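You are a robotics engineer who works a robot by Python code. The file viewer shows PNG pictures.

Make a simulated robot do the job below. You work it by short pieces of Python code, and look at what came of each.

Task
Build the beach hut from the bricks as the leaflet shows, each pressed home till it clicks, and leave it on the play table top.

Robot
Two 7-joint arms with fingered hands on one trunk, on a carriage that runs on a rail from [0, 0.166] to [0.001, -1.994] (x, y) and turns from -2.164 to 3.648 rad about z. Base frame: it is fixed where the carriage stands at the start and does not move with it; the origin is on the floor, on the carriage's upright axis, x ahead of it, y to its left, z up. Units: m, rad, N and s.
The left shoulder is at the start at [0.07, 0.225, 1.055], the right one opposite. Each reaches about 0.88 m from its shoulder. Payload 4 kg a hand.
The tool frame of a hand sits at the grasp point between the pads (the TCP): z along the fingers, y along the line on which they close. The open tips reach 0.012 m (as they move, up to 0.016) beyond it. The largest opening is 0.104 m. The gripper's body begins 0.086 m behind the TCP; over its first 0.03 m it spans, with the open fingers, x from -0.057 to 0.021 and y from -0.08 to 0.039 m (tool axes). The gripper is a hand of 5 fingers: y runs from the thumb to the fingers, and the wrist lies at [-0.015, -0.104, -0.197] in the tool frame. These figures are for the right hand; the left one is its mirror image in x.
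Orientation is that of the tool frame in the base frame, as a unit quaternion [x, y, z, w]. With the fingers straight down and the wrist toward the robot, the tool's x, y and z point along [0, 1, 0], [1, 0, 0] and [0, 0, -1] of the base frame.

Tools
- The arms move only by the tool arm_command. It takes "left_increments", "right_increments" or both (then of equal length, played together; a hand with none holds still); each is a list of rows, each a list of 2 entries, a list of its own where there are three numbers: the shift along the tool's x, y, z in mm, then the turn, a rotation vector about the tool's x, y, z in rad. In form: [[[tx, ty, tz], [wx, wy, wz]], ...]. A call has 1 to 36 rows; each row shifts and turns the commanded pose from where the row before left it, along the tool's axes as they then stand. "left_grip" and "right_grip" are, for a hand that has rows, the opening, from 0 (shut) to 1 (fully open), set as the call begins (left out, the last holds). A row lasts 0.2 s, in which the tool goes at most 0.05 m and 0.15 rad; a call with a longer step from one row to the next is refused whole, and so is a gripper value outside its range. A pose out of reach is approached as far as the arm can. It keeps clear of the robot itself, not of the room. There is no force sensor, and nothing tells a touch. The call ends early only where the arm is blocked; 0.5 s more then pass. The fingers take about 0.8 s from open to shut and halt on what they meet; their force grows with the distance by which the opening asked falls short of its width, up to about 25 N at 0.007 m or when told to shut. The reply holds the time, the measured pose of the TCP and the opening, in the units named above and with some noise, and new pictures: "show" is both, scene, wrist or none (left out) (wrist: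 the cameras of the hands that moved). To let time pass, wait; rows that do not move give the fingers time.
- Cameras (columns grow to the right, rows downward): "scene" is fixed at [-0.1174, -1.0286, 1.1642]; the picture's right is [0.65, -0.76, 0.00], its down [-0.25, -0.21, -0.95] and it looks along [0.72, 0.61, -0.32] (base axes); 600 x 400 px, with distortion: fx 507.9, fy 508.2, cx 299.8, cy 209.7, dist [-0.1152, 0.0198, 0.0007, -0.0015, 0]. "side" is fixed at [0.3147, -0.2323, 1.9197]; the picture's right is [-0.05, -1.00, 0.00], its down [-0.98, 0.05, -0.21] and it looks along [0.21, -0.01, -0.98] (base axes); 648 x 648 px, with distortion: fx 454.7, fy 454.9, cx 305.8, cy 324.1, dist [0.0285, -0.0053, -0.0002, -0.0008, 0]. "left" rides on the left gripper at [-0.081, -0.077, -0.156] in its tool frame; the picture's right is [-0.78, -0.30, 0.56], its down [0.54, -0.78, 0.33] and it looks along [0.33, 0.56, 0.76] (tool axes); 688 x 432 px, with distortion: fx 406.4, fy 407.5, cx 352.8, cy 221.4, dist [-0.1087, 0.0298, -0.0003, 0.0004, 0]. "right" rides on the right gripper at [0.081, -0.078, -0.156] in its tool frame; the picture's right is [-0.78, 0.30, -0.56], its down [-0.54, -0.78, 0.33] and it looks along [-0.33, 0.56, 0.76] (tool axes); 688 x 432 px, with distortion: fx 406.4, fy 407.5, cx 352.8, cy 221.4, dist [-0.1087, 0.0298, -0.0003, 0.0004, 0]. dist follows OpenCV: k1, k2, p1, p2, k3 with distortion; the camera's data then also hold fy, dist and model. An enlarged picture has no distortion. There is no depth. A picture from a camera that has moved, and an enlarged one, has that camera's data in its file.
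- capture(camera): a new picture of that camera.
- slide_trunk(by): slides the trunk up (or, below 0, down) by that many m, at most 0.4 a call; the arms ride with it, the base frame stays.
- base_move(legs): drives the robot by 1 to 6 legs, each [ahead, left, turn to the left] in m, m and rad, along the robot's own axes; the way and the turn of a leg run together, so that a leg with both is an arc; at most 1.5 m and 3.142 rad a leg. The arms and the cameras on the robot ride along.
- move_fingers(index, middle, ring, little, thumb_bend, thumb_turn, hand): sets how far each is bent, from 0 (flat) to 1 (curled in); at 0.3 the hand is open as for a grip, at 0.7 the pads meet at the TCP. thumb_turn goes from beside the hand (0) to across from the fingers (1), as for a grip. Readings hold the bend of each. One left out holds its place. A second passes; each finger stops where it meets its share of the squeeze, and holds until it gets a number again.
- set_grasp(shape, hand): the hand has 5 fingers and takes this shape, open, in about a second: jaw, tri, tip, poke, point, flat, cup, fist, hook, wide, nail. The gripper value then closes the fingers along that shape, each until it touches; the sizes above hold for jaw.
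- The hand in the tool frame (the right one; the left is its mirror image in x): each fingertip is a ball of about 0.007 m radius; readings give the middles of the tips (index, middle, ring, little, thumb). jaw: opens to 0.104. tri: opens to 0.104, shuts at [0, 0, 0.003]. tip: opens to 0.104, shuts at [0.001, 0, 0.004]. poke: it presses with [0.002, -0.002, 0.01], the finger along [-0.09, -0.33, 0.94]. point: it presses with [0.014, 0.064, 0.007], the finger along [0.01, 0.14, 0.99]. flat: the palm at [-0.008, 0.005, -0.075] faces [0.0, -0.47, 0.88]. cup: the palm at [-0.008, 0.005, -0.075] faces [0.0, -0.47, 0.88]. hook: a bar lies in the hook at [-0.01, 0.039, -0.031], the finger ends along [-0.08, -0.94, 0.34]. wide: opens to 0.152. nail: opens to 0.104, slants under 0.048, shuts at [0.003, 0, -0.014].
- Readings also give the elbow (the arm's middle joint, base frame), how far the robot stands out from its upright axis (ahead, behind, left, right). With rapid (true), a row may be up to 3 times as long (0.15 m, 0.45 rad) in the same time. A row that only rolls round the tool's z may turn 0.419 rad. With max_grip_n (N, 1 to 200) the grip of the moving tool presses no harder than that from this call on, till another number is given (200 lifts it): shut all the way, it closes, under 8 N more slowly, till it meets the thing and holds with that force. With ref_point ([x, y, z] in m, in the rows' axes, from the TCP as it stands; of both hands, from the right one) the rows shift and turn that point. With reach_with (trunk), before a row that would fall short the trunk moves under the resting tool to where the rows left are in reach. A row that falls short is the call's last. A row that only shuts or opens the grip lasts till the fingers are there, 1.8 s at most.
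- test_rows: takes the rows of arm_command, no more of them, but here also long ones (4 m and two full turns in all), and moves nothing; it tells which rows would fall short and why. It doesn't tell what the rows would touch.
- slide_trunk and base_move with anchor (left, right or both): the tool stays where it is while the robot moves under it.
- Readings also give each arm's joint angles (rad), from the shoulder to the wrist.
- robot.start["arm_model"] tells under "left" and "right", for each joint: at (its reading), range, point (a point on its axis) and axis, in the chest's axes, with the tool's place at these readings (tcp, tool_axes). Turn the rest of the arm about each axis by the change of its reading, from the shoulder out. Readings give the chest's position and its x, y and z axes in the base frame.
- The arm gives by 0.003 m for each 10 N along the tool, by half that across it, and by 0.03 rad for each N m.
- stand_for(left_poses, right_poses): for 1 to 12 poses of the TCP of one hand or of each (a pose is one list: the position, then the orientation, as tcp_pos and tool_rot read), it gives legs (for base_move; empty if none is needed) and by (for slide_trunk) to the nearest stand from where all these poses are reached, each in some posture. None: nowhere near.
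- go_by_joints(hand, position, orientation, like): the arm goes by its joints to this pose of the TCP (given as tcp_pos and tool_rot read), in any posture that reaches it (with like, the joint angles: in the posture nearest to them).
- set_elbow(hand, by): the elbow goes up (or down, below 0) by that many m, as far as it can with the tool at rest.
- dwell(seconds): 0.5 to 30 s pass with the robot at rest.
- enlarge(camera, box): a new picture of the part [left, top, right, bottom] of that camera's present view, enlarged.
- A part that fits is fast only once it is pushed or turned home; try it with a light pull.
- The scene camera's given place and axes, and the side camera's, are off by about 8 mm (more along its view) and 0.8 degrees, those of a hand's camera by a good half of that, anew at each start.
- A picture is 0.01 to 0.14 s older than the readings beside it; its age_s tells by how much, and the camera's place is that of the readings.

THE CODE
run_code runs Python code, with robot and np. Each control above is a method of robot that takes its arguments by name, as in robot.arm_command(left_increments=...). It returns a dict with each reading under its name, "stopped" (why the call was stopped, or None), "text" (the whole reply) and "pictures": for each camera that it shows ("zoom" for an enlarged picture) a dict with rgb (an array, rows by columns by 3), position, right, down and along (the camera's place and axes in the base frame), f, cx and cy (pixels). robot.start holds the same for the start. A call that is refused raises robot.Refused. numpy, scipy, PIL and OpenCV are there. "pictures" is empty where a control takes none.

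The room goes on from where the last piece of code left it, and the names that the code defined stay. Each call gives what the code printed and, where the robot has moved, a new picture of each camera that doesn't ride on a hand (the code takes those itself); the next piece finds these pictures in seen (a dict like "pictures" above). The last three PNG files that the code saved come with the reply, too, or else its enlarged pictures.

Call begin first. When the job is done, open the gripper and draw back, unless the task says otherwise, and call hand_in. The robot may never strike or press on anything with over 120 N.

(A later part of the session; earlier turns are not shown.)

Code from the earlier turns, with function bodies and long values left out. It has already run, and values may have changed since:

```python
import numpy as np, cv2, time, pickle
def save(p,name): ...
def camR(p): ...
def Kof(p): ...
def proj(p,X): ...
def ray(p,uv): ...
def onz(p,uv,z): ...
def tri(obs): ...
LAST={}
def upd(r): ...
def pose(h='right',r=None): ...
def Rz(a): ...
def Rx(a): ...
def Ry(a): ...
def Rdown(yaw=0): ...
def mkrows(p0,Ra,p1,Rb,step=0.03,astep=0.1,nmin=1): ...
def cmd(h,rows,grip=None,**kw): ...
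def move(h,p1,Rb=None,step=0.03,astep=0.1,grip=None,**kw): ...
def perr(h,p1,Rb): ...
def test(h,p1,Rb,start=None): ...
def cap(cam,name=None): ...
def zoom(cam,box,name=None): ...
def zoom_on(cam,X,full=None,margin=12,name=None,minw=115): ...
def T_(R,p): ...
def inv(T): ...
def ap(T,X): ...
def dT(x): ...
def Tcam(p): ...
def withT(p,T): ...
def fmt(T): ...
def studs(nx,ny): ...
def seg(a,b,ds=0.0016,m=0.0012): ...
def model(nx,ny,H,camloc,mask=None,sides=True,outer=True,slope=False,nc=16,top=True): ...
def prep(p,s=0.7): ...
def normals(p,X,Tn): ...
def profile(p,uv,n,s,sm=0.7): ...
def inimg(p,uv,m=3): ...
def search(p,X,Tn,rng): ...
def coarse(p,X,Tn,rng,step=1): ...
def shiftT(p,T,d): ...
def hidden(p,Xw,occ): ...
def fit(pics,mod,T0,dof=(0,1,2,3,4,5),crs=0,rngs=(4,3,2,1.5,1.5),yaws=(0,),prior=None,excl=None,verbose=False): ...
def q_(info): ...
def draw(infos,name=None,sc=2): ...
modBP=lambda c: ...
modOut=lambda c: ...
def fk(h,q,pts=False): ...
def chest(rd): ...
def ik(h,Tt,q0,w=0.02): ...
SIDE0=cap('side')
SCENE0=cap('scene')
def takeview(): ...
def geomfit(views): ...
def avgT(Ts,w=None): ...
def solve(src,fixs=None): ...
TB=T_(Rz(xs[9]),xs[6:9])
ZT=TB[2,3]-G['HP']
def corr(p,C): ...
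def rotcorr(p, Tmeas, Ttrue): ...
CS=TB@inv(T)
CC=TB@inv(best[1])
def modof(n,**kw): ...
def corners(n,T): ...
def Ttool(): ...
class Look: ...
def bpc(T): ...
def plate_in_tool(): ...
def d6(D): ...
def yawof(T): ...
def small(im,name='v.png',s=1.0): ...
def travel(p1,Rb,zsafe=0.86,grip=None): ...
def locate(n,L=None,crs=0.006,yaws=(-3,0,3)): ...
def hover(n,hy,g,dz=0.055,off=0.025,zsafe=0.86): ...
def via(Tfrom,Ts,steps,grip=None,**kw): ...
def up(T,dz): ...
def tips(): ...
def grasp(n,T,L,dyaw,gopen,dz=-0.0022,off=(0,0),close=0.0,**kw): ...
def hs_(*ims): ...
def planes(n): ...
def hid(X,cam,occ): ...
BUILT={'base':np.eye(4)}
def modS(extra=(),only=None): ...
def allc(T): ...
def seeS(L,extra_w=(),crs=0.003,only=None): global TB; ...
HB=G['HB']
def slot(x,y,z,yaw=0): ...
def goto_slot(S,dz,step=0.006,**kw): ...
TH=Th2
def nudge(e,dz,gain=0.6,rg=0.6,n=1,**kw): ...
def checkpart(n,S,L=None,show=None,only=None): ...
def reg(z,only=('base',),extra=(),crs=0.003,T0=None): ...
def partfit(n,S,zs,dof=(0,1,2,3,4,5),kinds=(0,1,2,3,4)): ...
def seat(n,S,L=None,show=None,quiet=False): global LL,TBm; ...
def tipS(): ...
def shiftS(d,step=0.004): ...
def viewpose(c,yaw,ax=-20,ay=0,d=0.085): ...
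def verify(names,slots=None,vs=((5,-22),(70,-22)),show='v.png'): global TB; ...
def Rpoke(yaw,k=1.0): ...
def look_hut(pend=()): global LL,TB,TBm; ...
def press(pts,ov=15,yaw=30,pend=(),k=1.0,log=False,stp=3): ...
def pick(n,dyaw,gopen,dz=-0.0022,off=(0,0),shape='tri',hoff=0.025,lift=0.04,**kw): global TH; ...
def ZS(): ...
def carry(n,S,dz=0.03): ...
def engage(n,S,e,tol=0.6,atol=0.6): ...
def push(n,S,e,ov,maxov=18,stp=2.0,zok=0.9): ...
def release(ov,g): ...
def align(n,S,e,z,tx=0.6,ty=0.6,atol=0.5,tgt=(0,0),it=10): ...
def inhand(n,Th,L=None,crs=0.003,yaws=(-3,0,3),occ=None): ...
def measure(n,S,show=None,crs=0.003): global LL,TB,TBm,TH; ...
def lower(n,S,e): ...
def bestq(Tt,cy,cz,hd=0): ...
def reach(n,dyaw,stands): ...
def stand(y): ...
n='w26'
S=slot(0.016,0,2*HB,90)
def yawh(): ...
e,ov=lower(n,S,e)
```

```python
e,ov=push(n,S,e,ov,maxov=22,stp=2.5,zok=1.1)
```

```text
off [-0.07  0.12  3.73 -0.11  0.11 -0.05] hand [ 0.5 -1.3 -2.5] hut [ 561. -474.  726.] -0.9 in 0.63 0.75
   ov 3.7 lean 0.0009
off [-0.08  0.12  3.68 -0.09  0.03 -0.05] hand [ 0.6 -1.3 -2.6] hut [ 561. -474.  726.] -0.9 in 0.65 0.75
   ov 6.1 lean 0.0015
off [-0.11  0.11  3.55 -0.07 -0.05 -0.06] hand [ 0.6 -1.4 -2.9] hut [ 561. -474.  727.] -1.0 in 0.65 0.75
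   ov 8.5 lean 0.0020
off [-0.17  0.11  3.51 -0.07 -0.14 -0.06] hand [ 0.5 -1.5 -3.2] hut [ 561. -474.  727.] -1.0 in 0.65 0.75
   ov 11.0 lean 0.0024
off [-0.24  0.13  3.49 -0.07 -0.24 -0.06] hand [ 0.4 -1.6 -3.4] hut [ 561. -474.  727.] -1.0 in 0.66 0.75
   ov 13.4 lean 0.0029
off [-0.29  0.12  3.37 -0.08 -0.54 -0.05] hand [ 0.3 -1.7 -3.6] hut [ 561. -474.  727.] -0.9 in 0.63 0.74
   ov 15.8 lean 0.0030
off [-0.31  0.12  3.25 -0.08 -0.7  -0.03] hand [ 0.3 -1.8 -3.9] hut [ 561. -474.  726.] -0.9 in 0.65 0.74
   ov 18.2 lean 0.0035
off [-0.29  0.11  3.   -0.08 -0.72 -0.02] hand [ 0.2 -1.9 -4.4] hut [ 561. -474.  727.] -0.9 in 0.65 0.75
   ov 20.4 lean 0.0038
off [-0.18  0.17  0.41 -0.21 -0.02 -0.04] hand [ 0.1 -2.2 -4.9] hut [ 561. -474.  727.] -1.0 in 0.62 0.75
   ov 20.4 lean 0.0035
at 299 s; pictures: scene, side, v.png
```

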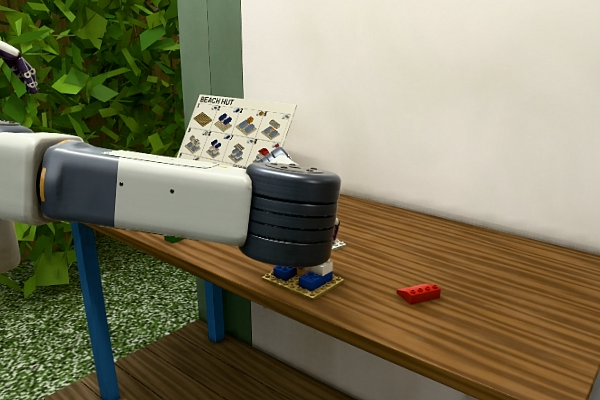

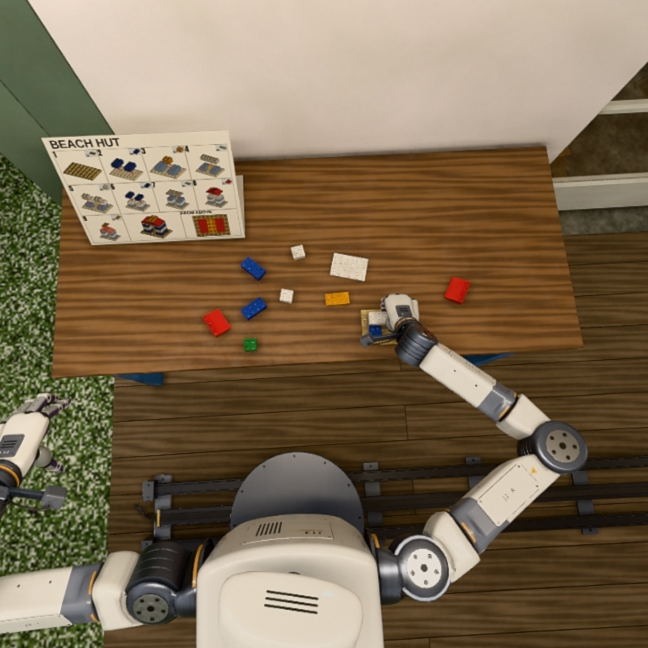

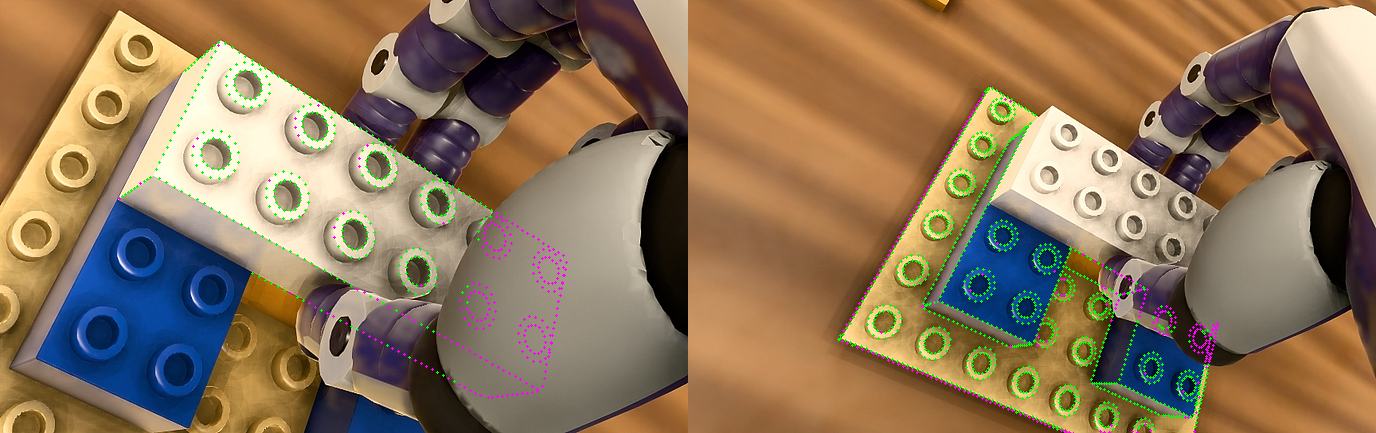

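```python
release(ov,0.45)
upd(robot.set_grasp(shape='poke',hand='right'))
Z=verify([n],{n:S})
```

```text
w26 each [ 0.09 -0.09 -0.19] [ 0.12 -0.13 -0.14] | joint [ 0.08  0.01  0.01 -0.14 -0.21 -0.03] in 0.87(543) rms 0.28 in 0.89(581) rms 0.31
at 310 s; pictures: scene, side, v.png
```

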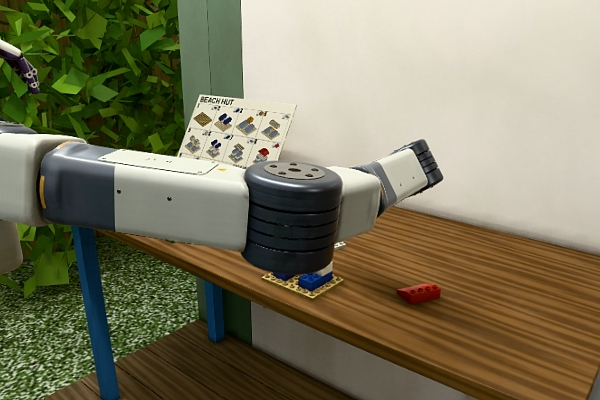

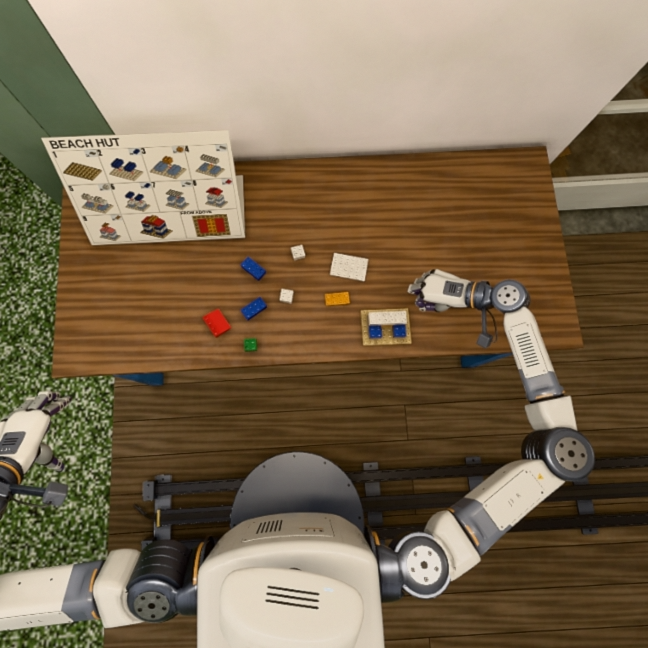

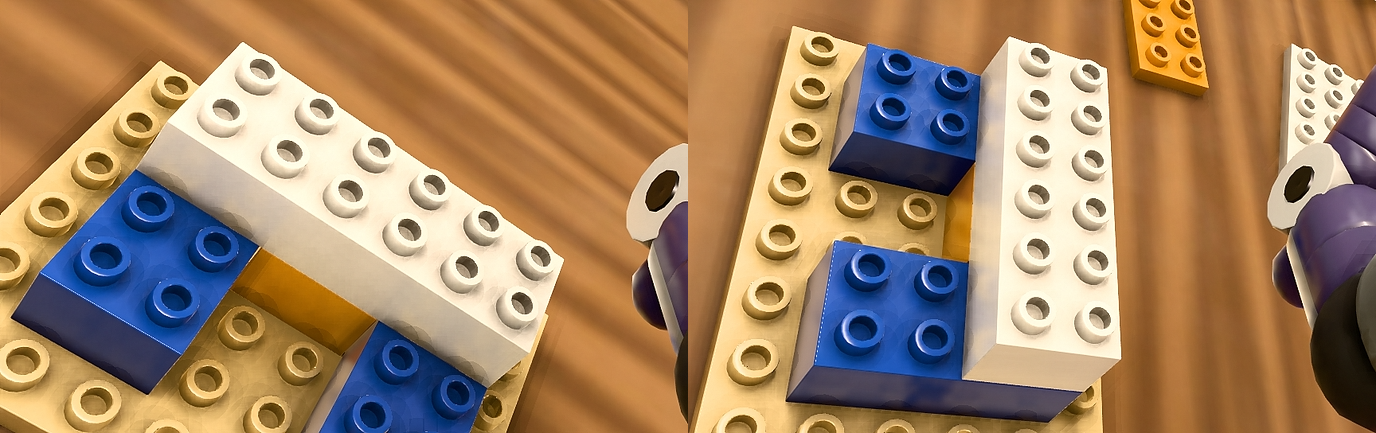

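```python
BUILT[n]=S
n='wA'; S=slot(-0.016,-0.032,2*HB,90)
pick(n,0,0.5,off=(0,0.003),lift=0.05)
e=carry(n,slot(-0.018,-0.032,2*HB,90),dz=0.035)
```

```text
wA xyz 658.05 -213.78 739.00 mm yaw -12.89 ry -0.16 rx -0.23 in 0.95(262) rms 0.26
before closing [-0.99 -0.52  0.54  0.08 -0.04  0.11] in 0.93(257) rms 0.28
lifted xyz 657.84 -212.51 788.48 mm yaw -10.35 ry 0.76 rx -2.38 [-0.59 -2.36  0.26  0.87 -2.14 -2.43] in 0.80(221) rms 0.31 0.0225 [[8.4, 17.1, 4.2], [-9.1, 19.2, 2.7], [-1.5, -22.8, 3.4]]
hand yaw 86.7
off [-1.1  -0.34 34.87 -0.22  0.51  1.27] hand [-2.8 -1.6 -2.4] hut [ 560. -473.  727.] -0.8 in 0.79 0.72
at 324 s; pictures: scene, side, v.png
```

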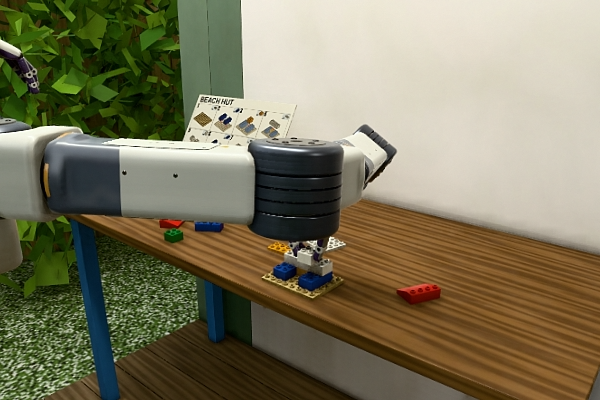

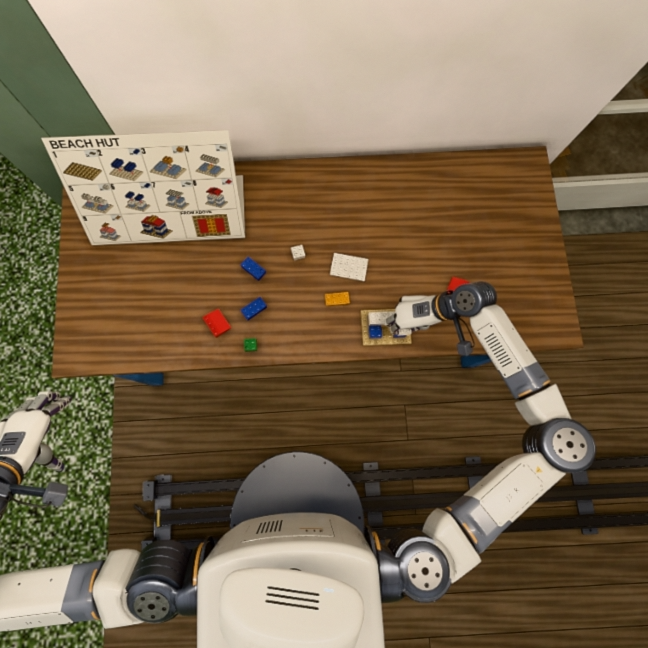

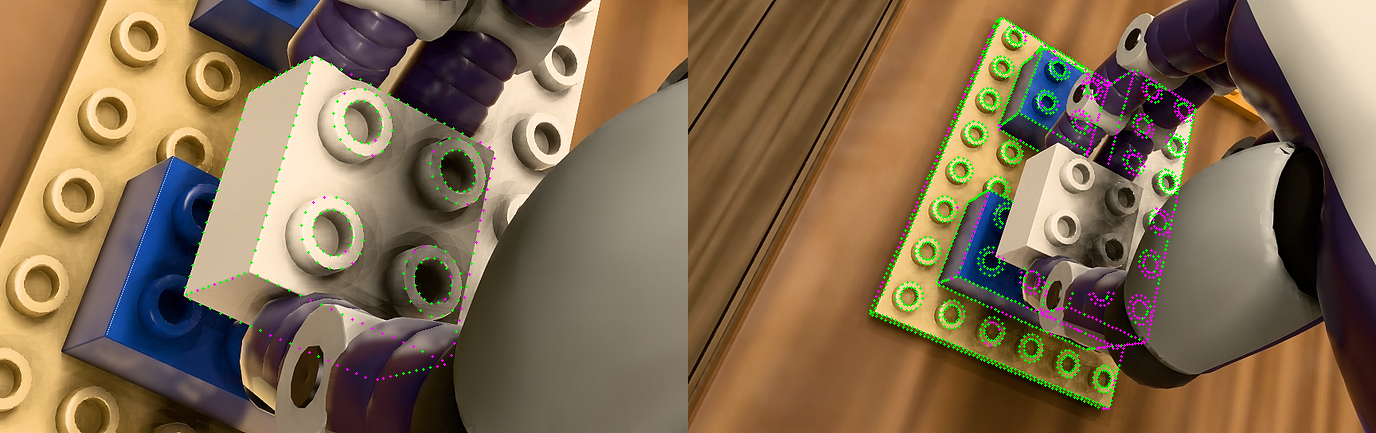

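```python
def beside(n,S,d):
    S2=S.copy(); S2[:2,3]+=np.array(d)/1000
    goto_slot(S2,0.024); e=measure(n,S)
    goto_slot(S2,0.010,step=0.004); e=measure(n,S,'v.png')
    return e
def seatit(n,S,e,maxov,tgt=(0,0),stp=2.0,tries=3,zmax=4.25,**kw):
    for t in range(tries):
        e=align(n,S,e,6.0,tx=0.5,ty=0.5,atol=0.5,tgt=tgt)
        e,ov=lower(n,S,e)
        if e[2]<zmax and np.hypot(e[0],e[1])<0.7 and abs(e[5])<0.7:
            return push(n,S,e,ov,maxov=maxov,stp=stp,zok=1.1)
        print('not engaged'); nudge(e,3.5,gain=0,rg=0); e=measure(n,S)
    return e,0
e=beside(n,S,(-2.2,0))
assert e[2]<12
e,ov=seatit(n,S,e,13,tgt=(-0.2,0))
```

```text
off [-1.95  0.4  23.76  0.43 -0.23  0.38] hand [-2.8 -1.6 -2.4] hut [ 560. -474.  727.] -0.9 in 0.81 0.70
off [-2.38 -0.23  9.71  0.34  0.38 -1.21] hand [-2.6 -1.8 -2.4] hut [ 561. -474.  727.] -0.9 in 0.82 0.65
off [-0.55 -0.3   6.36 -0.27 -0.06 -0.73] hand [-2.6 -1.8 -2.4] hut [ 561. -474.  727.] -0.9 in 0.84 0.63
off [-0.74 -0.43  6.48 -0.27 -0.11 -0.35] hand [-2.6 -1.9 -2.4] hut [ 560. -473.  727.] -0.8 in 0.83 0.63
off [-0.8  -0.19  6.52  0.09  0.2   0.14] hand [-2.6 -1.8 -2.4] hut [ 560. -474.  727.] -0.8 in 0.86 0.64
off [-0.06  0.07  5.12  0.13  0.31  0.26] hand [-2.6 -1.9 -2.4] hut [ 560. -473.  726.] -0.8 in 0.85 0.63
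off [-0.4  -0.16  4.24  0.13  0.14  0.24] hand [-2.5 -1.9 -2.4] hut [ 560. -474.  727.] -0.8 in 0.86 0.63
off [ 0.28 -0.11  3.52 -0.01  0.24 -0.06] hand [-2.4 -2.  -2.6] hut [ 560. -474.  727.] -0.9 in 0.83 0.64
off [ 0.24  0.    3.2   0.01 -0.02 -0.11] hand [-2.4 -2.  -2.6] hut [ 560. -474.  727.] -1.0 in 0.84 0.62
off [ 0.13 -0.01  3.09 -0.01 -0.24 -0.1 ] hand [-2.4 -2.1 -2.9] hut [ 561. -474.  727.] -0.9 in 0.82 0.61
   ov 3.4 lean 0.0007
off [ 0.02 -0.07  2.88  0.01 -0.63 -0.09] hand [-2.3 -2.2 -3.2] hut [ 560. -473.  727.] -1.0 in 0.84 0.63
   ov 5.2 lean 0.0012
off [ 0.16 -0.1   2.73  0.02 -0.19 -0.11] hand [-2.2 -2.2 -3.3] hut [ 560. -473.  727.] -1.0 in 0.83 0.62
   ov 7.0 lean 0.0015
off [-0.2  -0.32  0.38 -0.28 -0.21 -0.03] hand [-1.9 -2.6 -3.8] hut [ 561. -474.  727.] -0.9 in 0.82 0.63
   ov 6.7 lean 0.0016
at 332 s; pictures: scene, side, v.png
```

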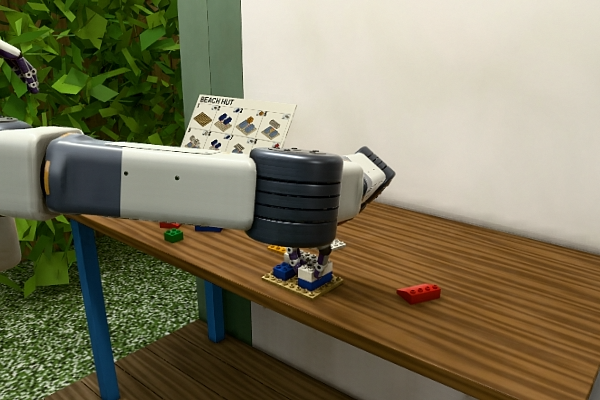

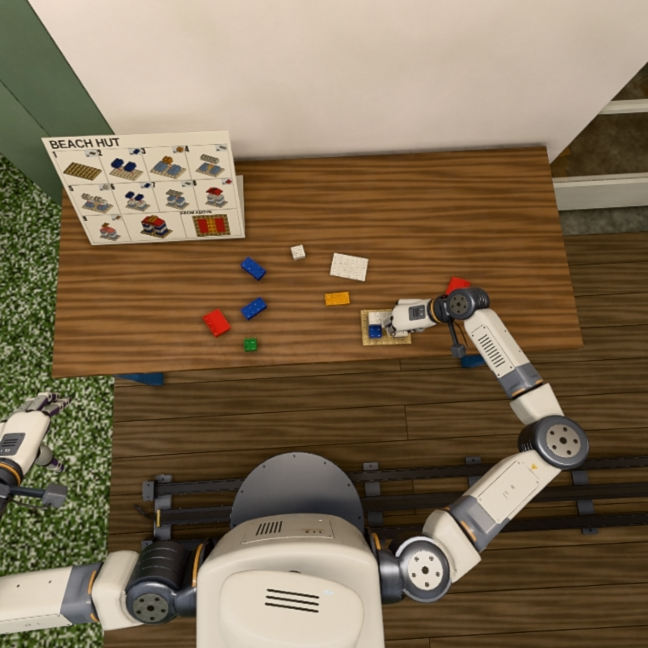

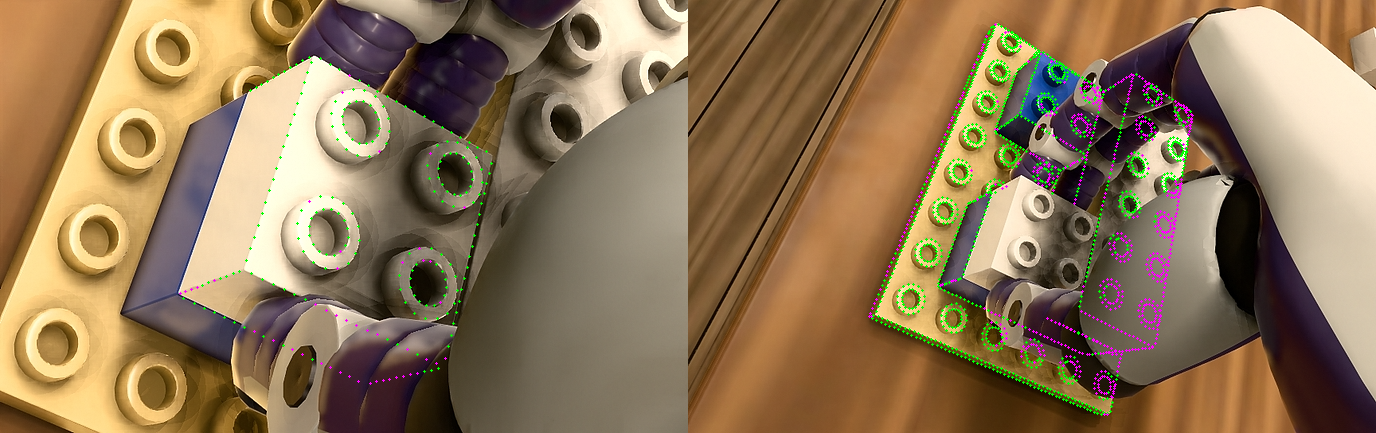

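```python
release(ov,0.43)
press([(-17,-32,38.4)],ov=12,pend=[(n,S)])
Z=verify([n],{n:S},show='ver.png')
BUILT[n]=S
travel([0.62,-0.48,0.87],Rdown(15)); stand(-0.1)
n='wB'; S=slot(-0.016,0.032,2*HB,90)
pick(n,0,0.5,off=(0,0.002),lift=0.05)
travel([0.62,-0.32,0.85],Rdown(40),zsafe=0.85); stand(-0.2)
e=carry(n,slot(-0.018,0.032,2*HB,90),dz=0.035)
```

```text
pressed (-17, -32) tip [-17.  -31.9  44. ] lean 0.0021
wA each [ 0.05 -0.37 -0.49] [-0.01  0.61  0.17] | joint [ 0.05 -0.13 -0.05  0.01  0.12  0.07] in 0.83(228) rms 0.31 in 0.84(231) rms 0.32
stand [0.0006, -0.1045, -0.004] [0.6212, -0.383, 0.8727]
wB xyz 781.64 -251.29 738.76 mm yaw 12.02 ry -0.12 rx -0.22 in 0.93(255) rms 0.25
before closing [-0.41  0.21 -0.08  0.05  0.1   0.08] in 0.96(263) rms 0.30
lifted xyz 782.10 -250.49 790.61 mm yaw 9.63 ry 0.43 rx -0.12 [-0.03  0.45 -0.56  0.6   0.2   2.45] in 0.80(219) rms 0.32 0.0237 [[7.9, 19.9, 4.3], [-8.7, 19.7, 3.8], [0.7, -20.0, 2.6]]
stand [0.0007, -0.1989, -0.003] [0.6181, -0.417, 0.8491]
hand yaw -268.6
off [ 1.19  0.71 34.04  0.12  0.54  1.65] hand [-2.5  0.  -2.6] hut [ 561. -472.  726.] -0.9 in 0.81 0.57
at 369 s; pictures: scene, side, ver.png, v.png
```

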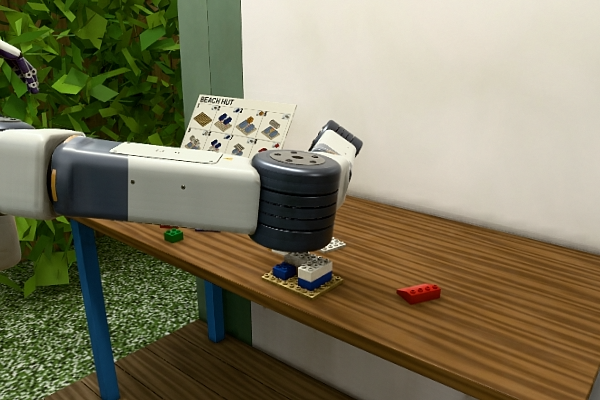

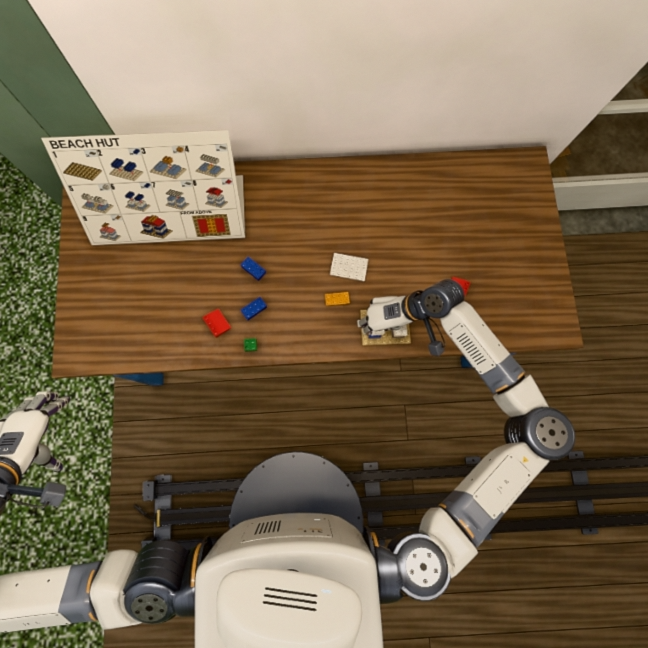

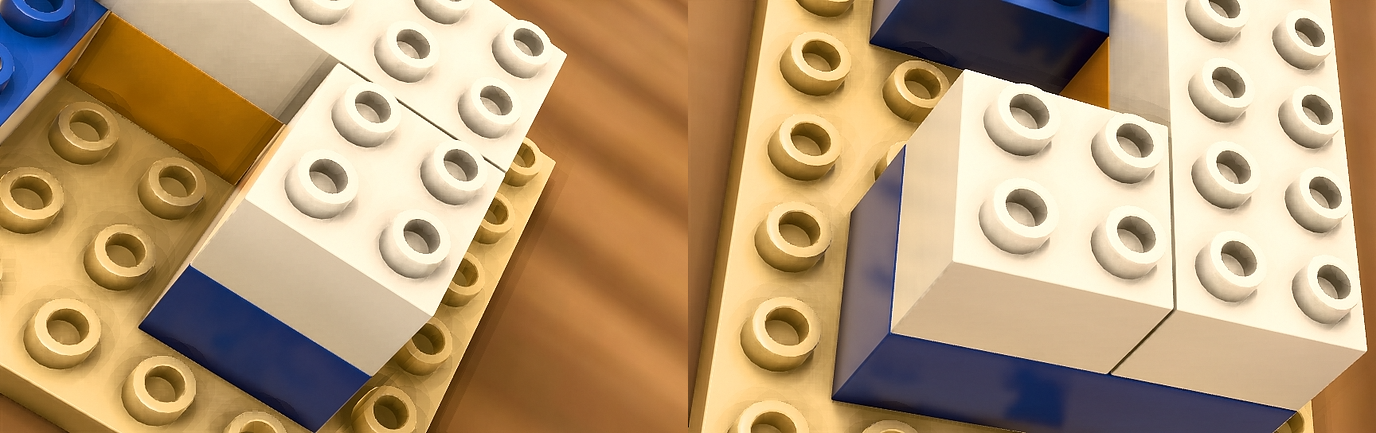

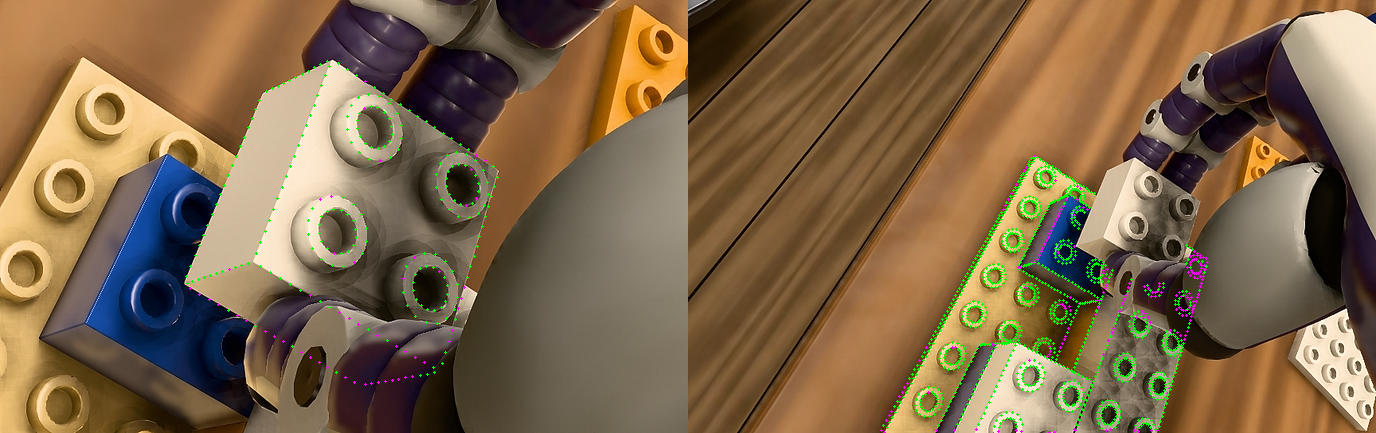

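```python
e=beside(n,S,(-2.2,0))
assert e[2]<12
e,ov=seatit(n,S,e,13,tgt=(-0.2,0))
```

```text
off [-1.64 -0.09 24.75 -0.32  0.34 -0.28] hand [-2.3  0.2 -2.6] hut [ 561. -472.  727.] -0.9 in 0.81 0.53
off [-2.36 -0.44  9.7   0.08 -0.07 -0.29] hand [-2.3  0.2 -2.5] hut [ 561. -473.  727.] -0.9 in 0.82 0.50
off [-1.64  0.09  6.25  0.02  0.   -0.31] hand [-2.3  0.2 -2.5] hut [ 560. -472.  727.] -0.9 in 0.82 0.50
off [-1.4  -0.11  6.19  0.03 -0.04  0.02] hand [-2.3  0.2 -2.5] hut [ 561. -472.  728.] -0.9 in 0.83 0.50
off [ 0.16 -0.05  6.03  0.06 -0.01  0.21] hand [-2.3  0.2 -2.5] hut [ 561. -472.  727.] -0.9 in 0.84 0.50
off [ 0.23  0.05  4.1   0.04 -0.03  0.24] hand [-2.3  0.2 -2.5] hut [ 561. -472.  727.] -1.0 in 0.83 0.49
off [ 0.35  0.09  3.32  0.06 -0.14 -0.03] hand [-2.3  0.2 -2.6] hut [ 560. -472.  727.] -0.8 in 0.86 0.49
off [ 0.31  0.11  3.14  0.03 -0.29 -0.05] hand [-2.3  0.2 -2.7] hut [ 560. -472.  727.] -0.8 in 0.86 0.49
off [ 0.25  0.02  2.96 -0.2  -0.32 -0.11] hand [-2.2  0.  -3.1] hut [ 560. -472.  727.] -0.9 in 0.86 0.49
   ov 3.3 lean 0.0008
off [ 0.3   0.13  2.66 -0.13 -0.35 -0.12] hand [-2.2  0.1 -3.1] hut [ 560. -472.  727.] -0.9 in 0.85 0.49
   ov 5.0 lean 0.0009
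off [ 0.31  0.14  0.38 -0.01 -0.53 -0.09] hand [-2.2 -0.1 -3.2] hut [ 561. -472.  726.] -0.8 in 0.84 0.48
   ov 4.7 lean 0.0009
at 376 s; pictures: scene, side, v.png
```

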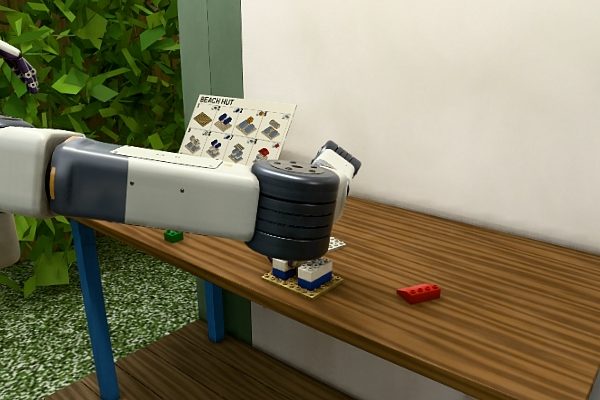

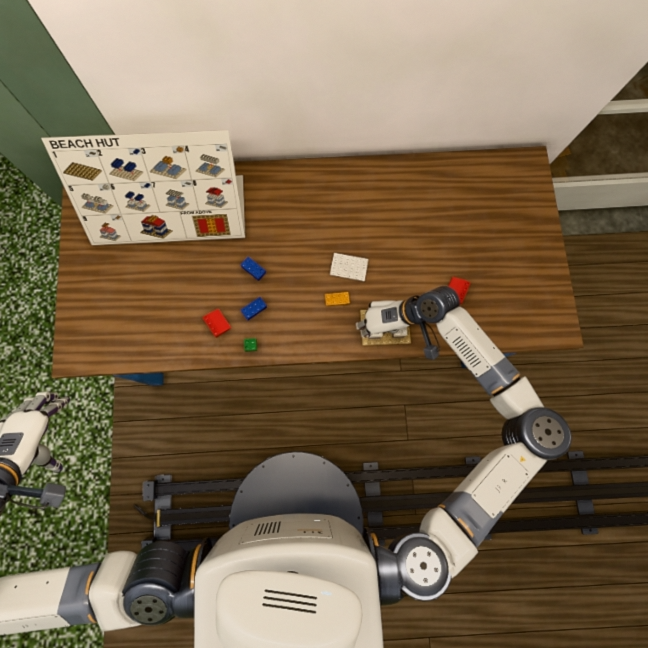

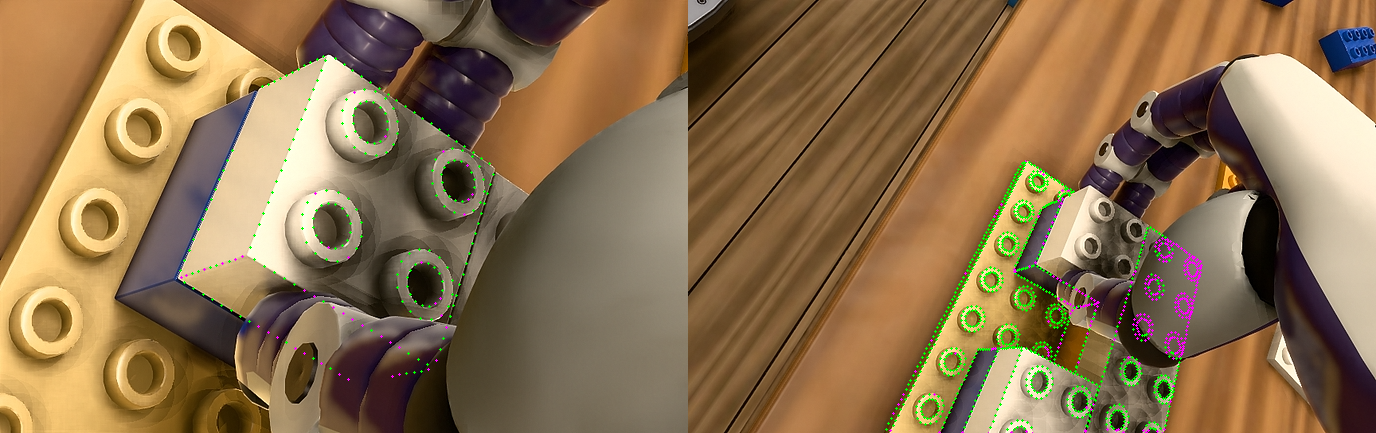

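```python
release(ov,0.42)
press([(-17,32,38.4)],ov=12,pend=[(n,S)])
Z=verify([n],{n:S},show='ver.png')
BUILT[n]=S
travel([0.60,-0.46,0.87],Rdown(25)); stand(-0.1)
n='blueD'; S=slot(0,-0.032,3*HB,180)
pick(n,-90,0.5,lift=0.05)
travel([0.60,-0.30,0.85],Rdown(50),zsafe=0.85); stand(-0.2)
e=carry(n,S)
```

```text
pressed (-17, 32) tip [-17.2  31.4  43.9] lean 0.0018
wB each [ 0.1  -0.2  -0.17] [0.14 0.38 0.03] | joint [ 0.1  -0.08  0.02 -0.07  0.12 -0.08] in 0.80(220) rms 0.34 in 0.83(228) rms 0.33
stand [0.0005, -0.0997, -0.002] [0.6011, -0.3618, 0.8694]
blueD xyz 628.64 -123.48 738.86 mm yaw 122.62 ry -0.03 rx -0.07 in 0.95(438) rms 0.32
before closing [ 0.59 -0.66  1.14  0.08  0.46 -0.35] in 0.75(348) rms 0.27
lifted xyz 627.96 -123.74 789.29 mm yaw 123.60 ry 0.95 rx 0.39 [ 0.11 -0.83 -0.22  0.55 -0.66 -1.04] in 0.69(320) rms 0.32 0.0234 [[9.8, 19.1, 3.9], [-9.0, 20.0, 2.4], [-0.6, -21.3, 2.8]]
stand [0.0015, -0.1989, -0.001] [0.6004, -0.4004, 0.8489]
hand yaw 88.0
off [-0.73  0.27 29.48  0.24  0.61 -0.06] hand [-1.  -0.3 -3.3] hut [ 564. -472.  727.] -1.5 in 0.68 0.83
at 416 s; pictures: scene, side, ver.png, v.png
```

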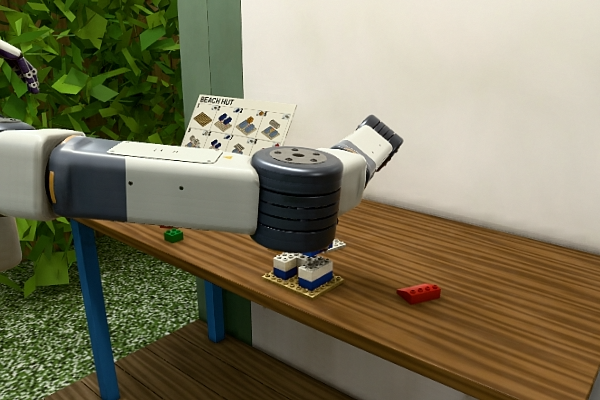

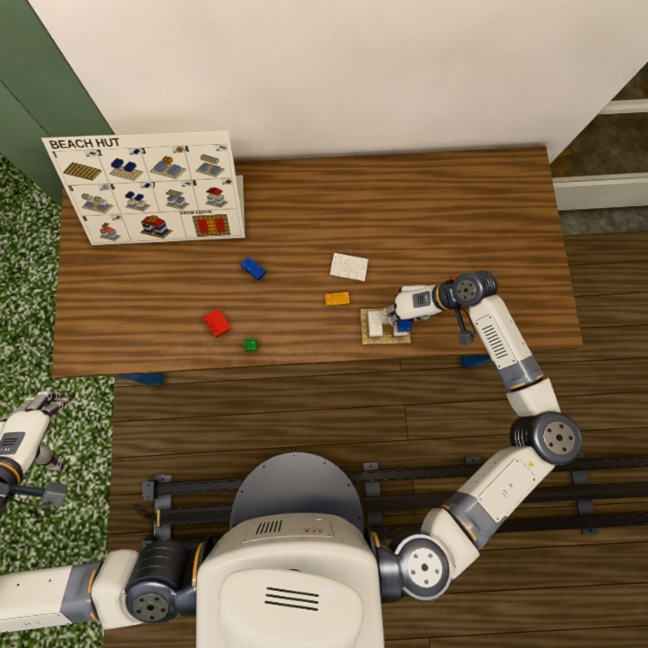

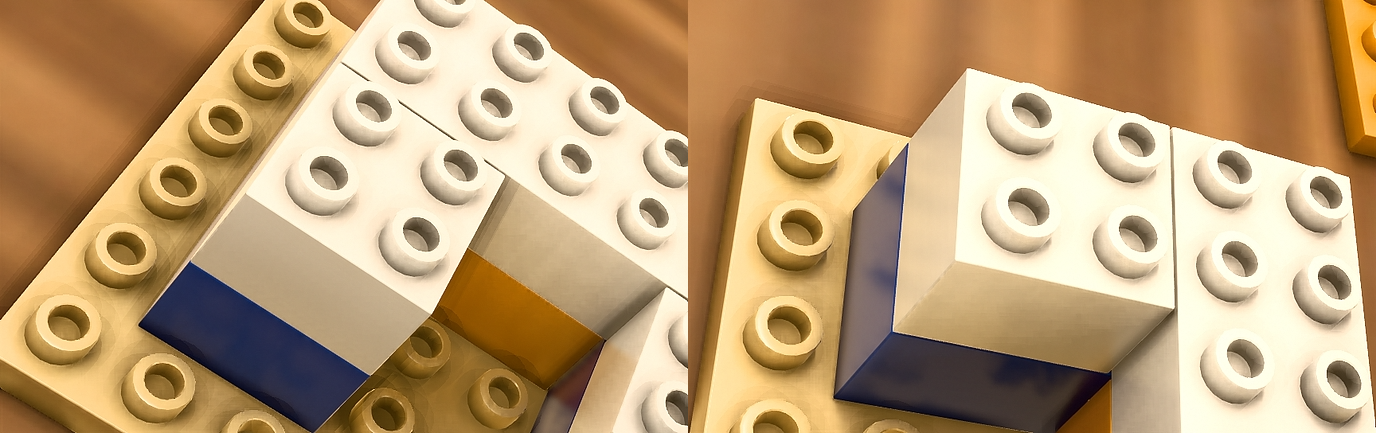

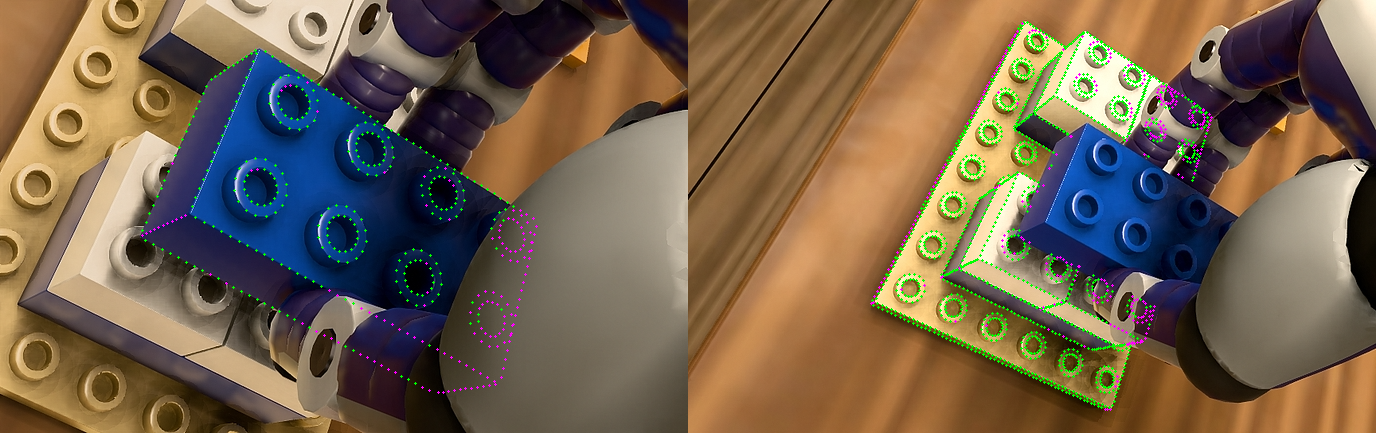

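```python
goto_slot(S,0.011); e=measure(n,S)
e,ov=seatit(n,S,e,19,stp=2.5)
```

```text
off [ 0.02 -0.16 11.42 -0.13  0.39 -0.05] hand [-1.  -0.3 -3.3] hut [ 563. -472.  727.] -1.5 in 0.67 0.81
off [ 0.45 -0.35  7.79 -0.19 -0.36 -0.07] hand [-1.  -0.3 -3.3] hut [ 563. -472.  726.] -1.4 in 0.68 0.81
off [ 0.51  0.19  5.48  0.24 -0.02  0.49] hand [-1.  -0.3 -3.3] hut [ 563. -472.  726.] -1.4 in 0.71 0.81
off [-0.36 -0.58  6.35 -0.03  0.35 -0.04] hand [-1.  -0.3 -3.3] hut [ 563. -473.  727.] -1.4 in 0.68 0.78
off [-0.18 -1.09  6.52  0.13 -0.49 -0.83] hand [-0.9 -0.5 -3.3] hut [ 563. -473.  726.] -1.5 in 0.67 0.80
off [-0.18  0.56  5.29 -0.18 -0.11 -0.29] hand [-0.9 -0.5 -3.3] hut [ 563. -473.  727.] -1.4 in 0.68 0.79
off [-1.07  0.18  6.28  0.16  0.15 -0.26] hand [-0.9 -0.5 -3.3] hut [ 563. -472.  727.] -1.5 in 0.68 0.80
off [ 0.66 -0.18  6.06 -0.17  0.04  0.26] hand [-0.9 -0.5 -3.3] hut [ 563. -472.  727.] -1.4 in 0.67 0.80
off [ 0.45  0.32  6.23  0.04  0.25 -0.03] hand [-0.9 -0.5 -3.3] hut [ 562. -472.  727.] -1.5 in 0.68 0.80
off [-0.53 -0.43  4.23  0.2   0.1  -0.23] hand [-0.9 -0.5 -3.3] hut [ 564. -472.  727.] -1.5 in 0.68 0.78
off [ 0.02 -0.02  3.44  0.19 -0.25  0.07] hand [-0.9 -0.5 -3.3] hut [ 563. -472.  728.] -1.7 in 0.64 0.78
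off [-0.07 -0.04  3.27  0.19 -0.41  0.03] hand [-1.  -0.7 -3.6] hut [ 563. -473.  728.] -1.7 in 0.67 0.78
off [-0.01 -0.02  3.16  0.25 -0.37  0.06] hand [-0.9 -0.7 -3.8] hut [ 563. -474.  727.] -1.8 in 0.67 0.77
   ov 3.9 lean 0.0009
off [-0.04 -0.07  3.05  0.33 -0.38  0.02] hand [-0.9 -0.9 -4.1] hut [ 562. -473.  727.] -1.8 in 0.67 0.79
   ov 6.3 lean 0.0015
off [-0.07 -0.09  2.86  0.4  -0.49  0.02] hand [-0.5 -1.1 -4.4] hut [ 562. -473.  727.] -1.8 in 0.65 0.76
   ov 8.6 lean 0.0016
off [-0.06 -0.1   2.74  0.4  -0.5  -0.01] hand [-0.3 -1.2 -4.6] hut [ 562. -473.  727.] -1.7 in 0.68 0.77
   ov 11.0 lean 0.0022
off [ 0.02 -0.02  2.57  0.22 -0.33 -0.03] hand [-0.7 -1.1 -5. ] hut [ 563. -473.  727.] -1.7 in 0.70 0.78
   ov 13.3 lean 0.0027
off [-0.12 -0.17  0.02  0.17 -0.43 -0.01] hand [-0.6 -1.3 -5.1] hut [ 563. -473.  727.] -1.7 in 0.67 0.79
   ov 13.2 lean 0.0024
at 427 s; pictures: scene, side, v.png
```

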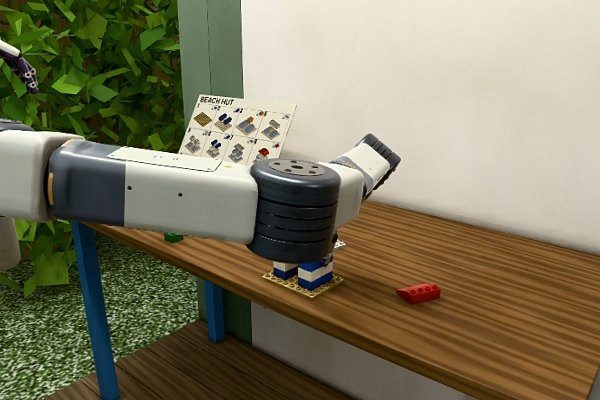

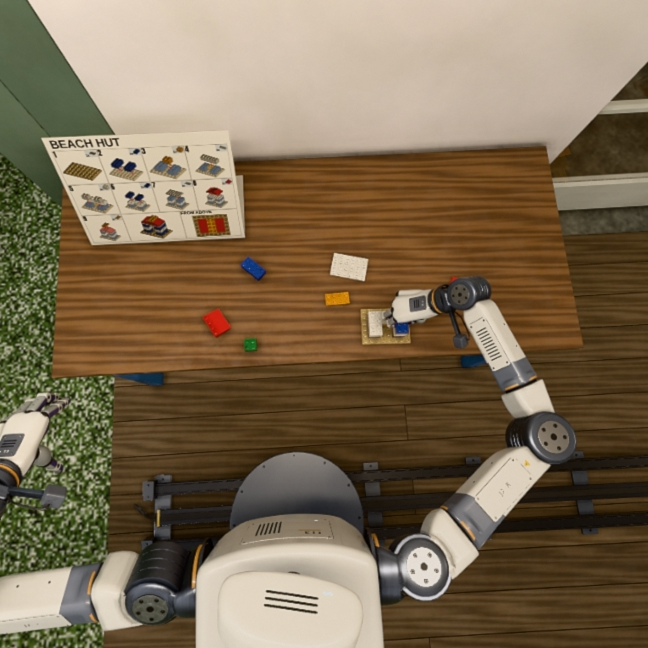

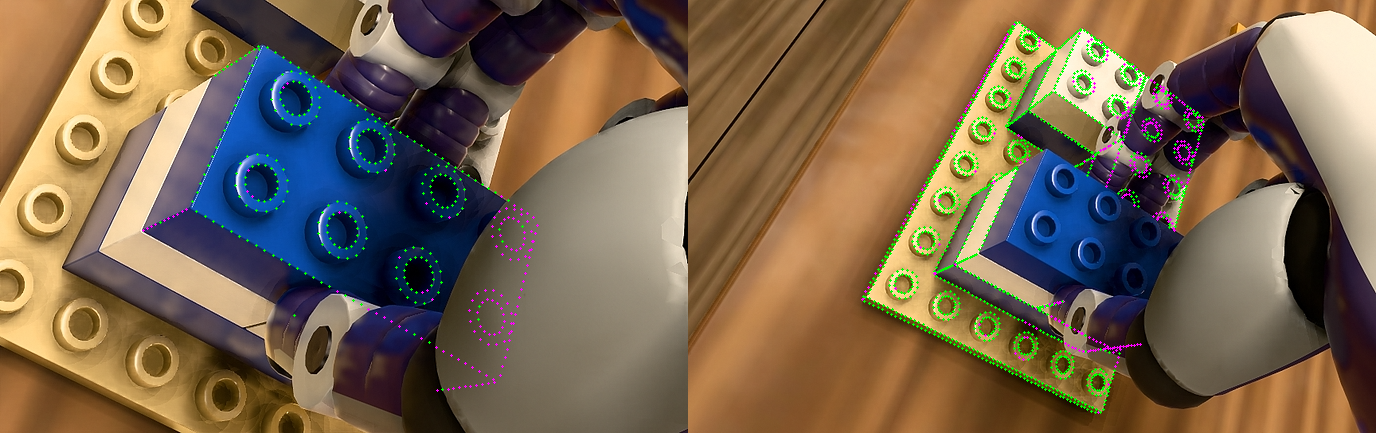

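```python
release(ov,0.43)
press([(-1,-32,57.6)],ov=17,pend=[(n,S)])
Z=verify([n],{n:S},show='ver.png')
BUILT[n]=S
print(onz(corr(SIDE0,CS),[(245,237),(90,245),(243,176)],ZT))
print(tri([(corr(SIDE0,CS),(229,130.5)),(corr(SCENE0,CC),(297,105))]))
```

```text
pressed (-1, -32) tip [  0.2 -31.9  63.6] lean 0.0035
blueD each [-0.07 -0.28  0.68] [-0.13  0.23 -0.18] | joint [ 0.18  0.05 -0.33 -0.33 -0.19  0.04] in 0.49(227) rms 0.43 in 0.79(365) rms 0.36
[[ 0.8387 -0.1054  0.7208]
 [ 0.8369  0.3216  0.7208]
 [ 1.026  -0.1055  0.7208]]
(array([ 0.9863, -0.1061,  0.9836]), [array([-0.0699,  0.0933]), array([ 0.0861, -0.0335])])
at 448 s; pictures: scene, side, ver.png
```

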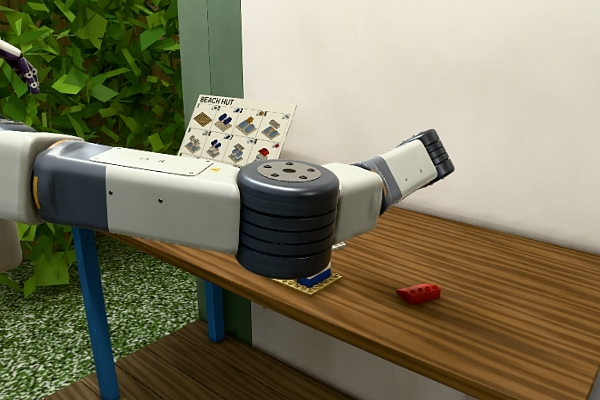

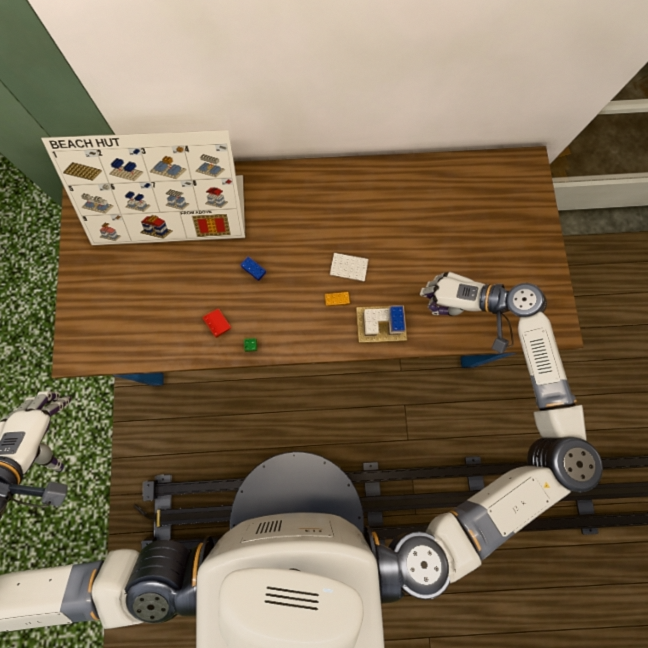

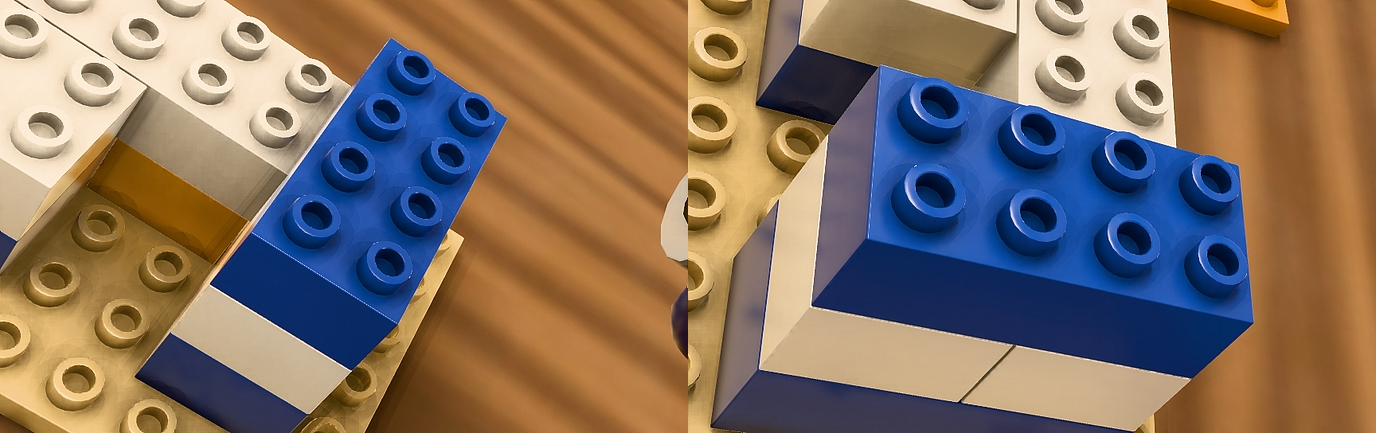

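```python
print('TB',fmt(TB),'| at press',fmt(TBm))
zz=corr(zoom_on('side',ap(inv(CS),allc(TB)),minw=115),CS)
T,info=fit(zz,modS(),TB,dof=(0,1,5),crs=0.015,yaws=(-4,-3,-2,-1,0,1,2,3,4),rngs=(3,2,1.5)); print('side',fmt(T),q_(info))
Z=verify([n],show='ver.png'); print(fmt(TB))
```

```text
TB xyz 568.89 -462.70 726.58 mm yaw -0.90 ry 0.00 rx 0.00 | at press xyz 562.68 -464.75 726.94 mm yaw -1.55 ry 0.01 rx 0.04
side xyz 568.82 -463.21 726.58 mm yaw -0.83 ry 0.00 rx 0.00 in 0.90(2340) rms 0.31
blueD each [-0.   -0.11  0.04] [-0.15  0.24 -0.2 ] | joint [ 0.07 -0.11 -0.11 -0.1  -0.07  0.03] in 0.90(416) rms 0.35 in 0.75(349) rms 0.38
xyz 568.79 -462.83 726.58 mm yaw -0.93 ry 0.00 rx 0.00
at 453 s; pictures: scene, side, ver.png
```

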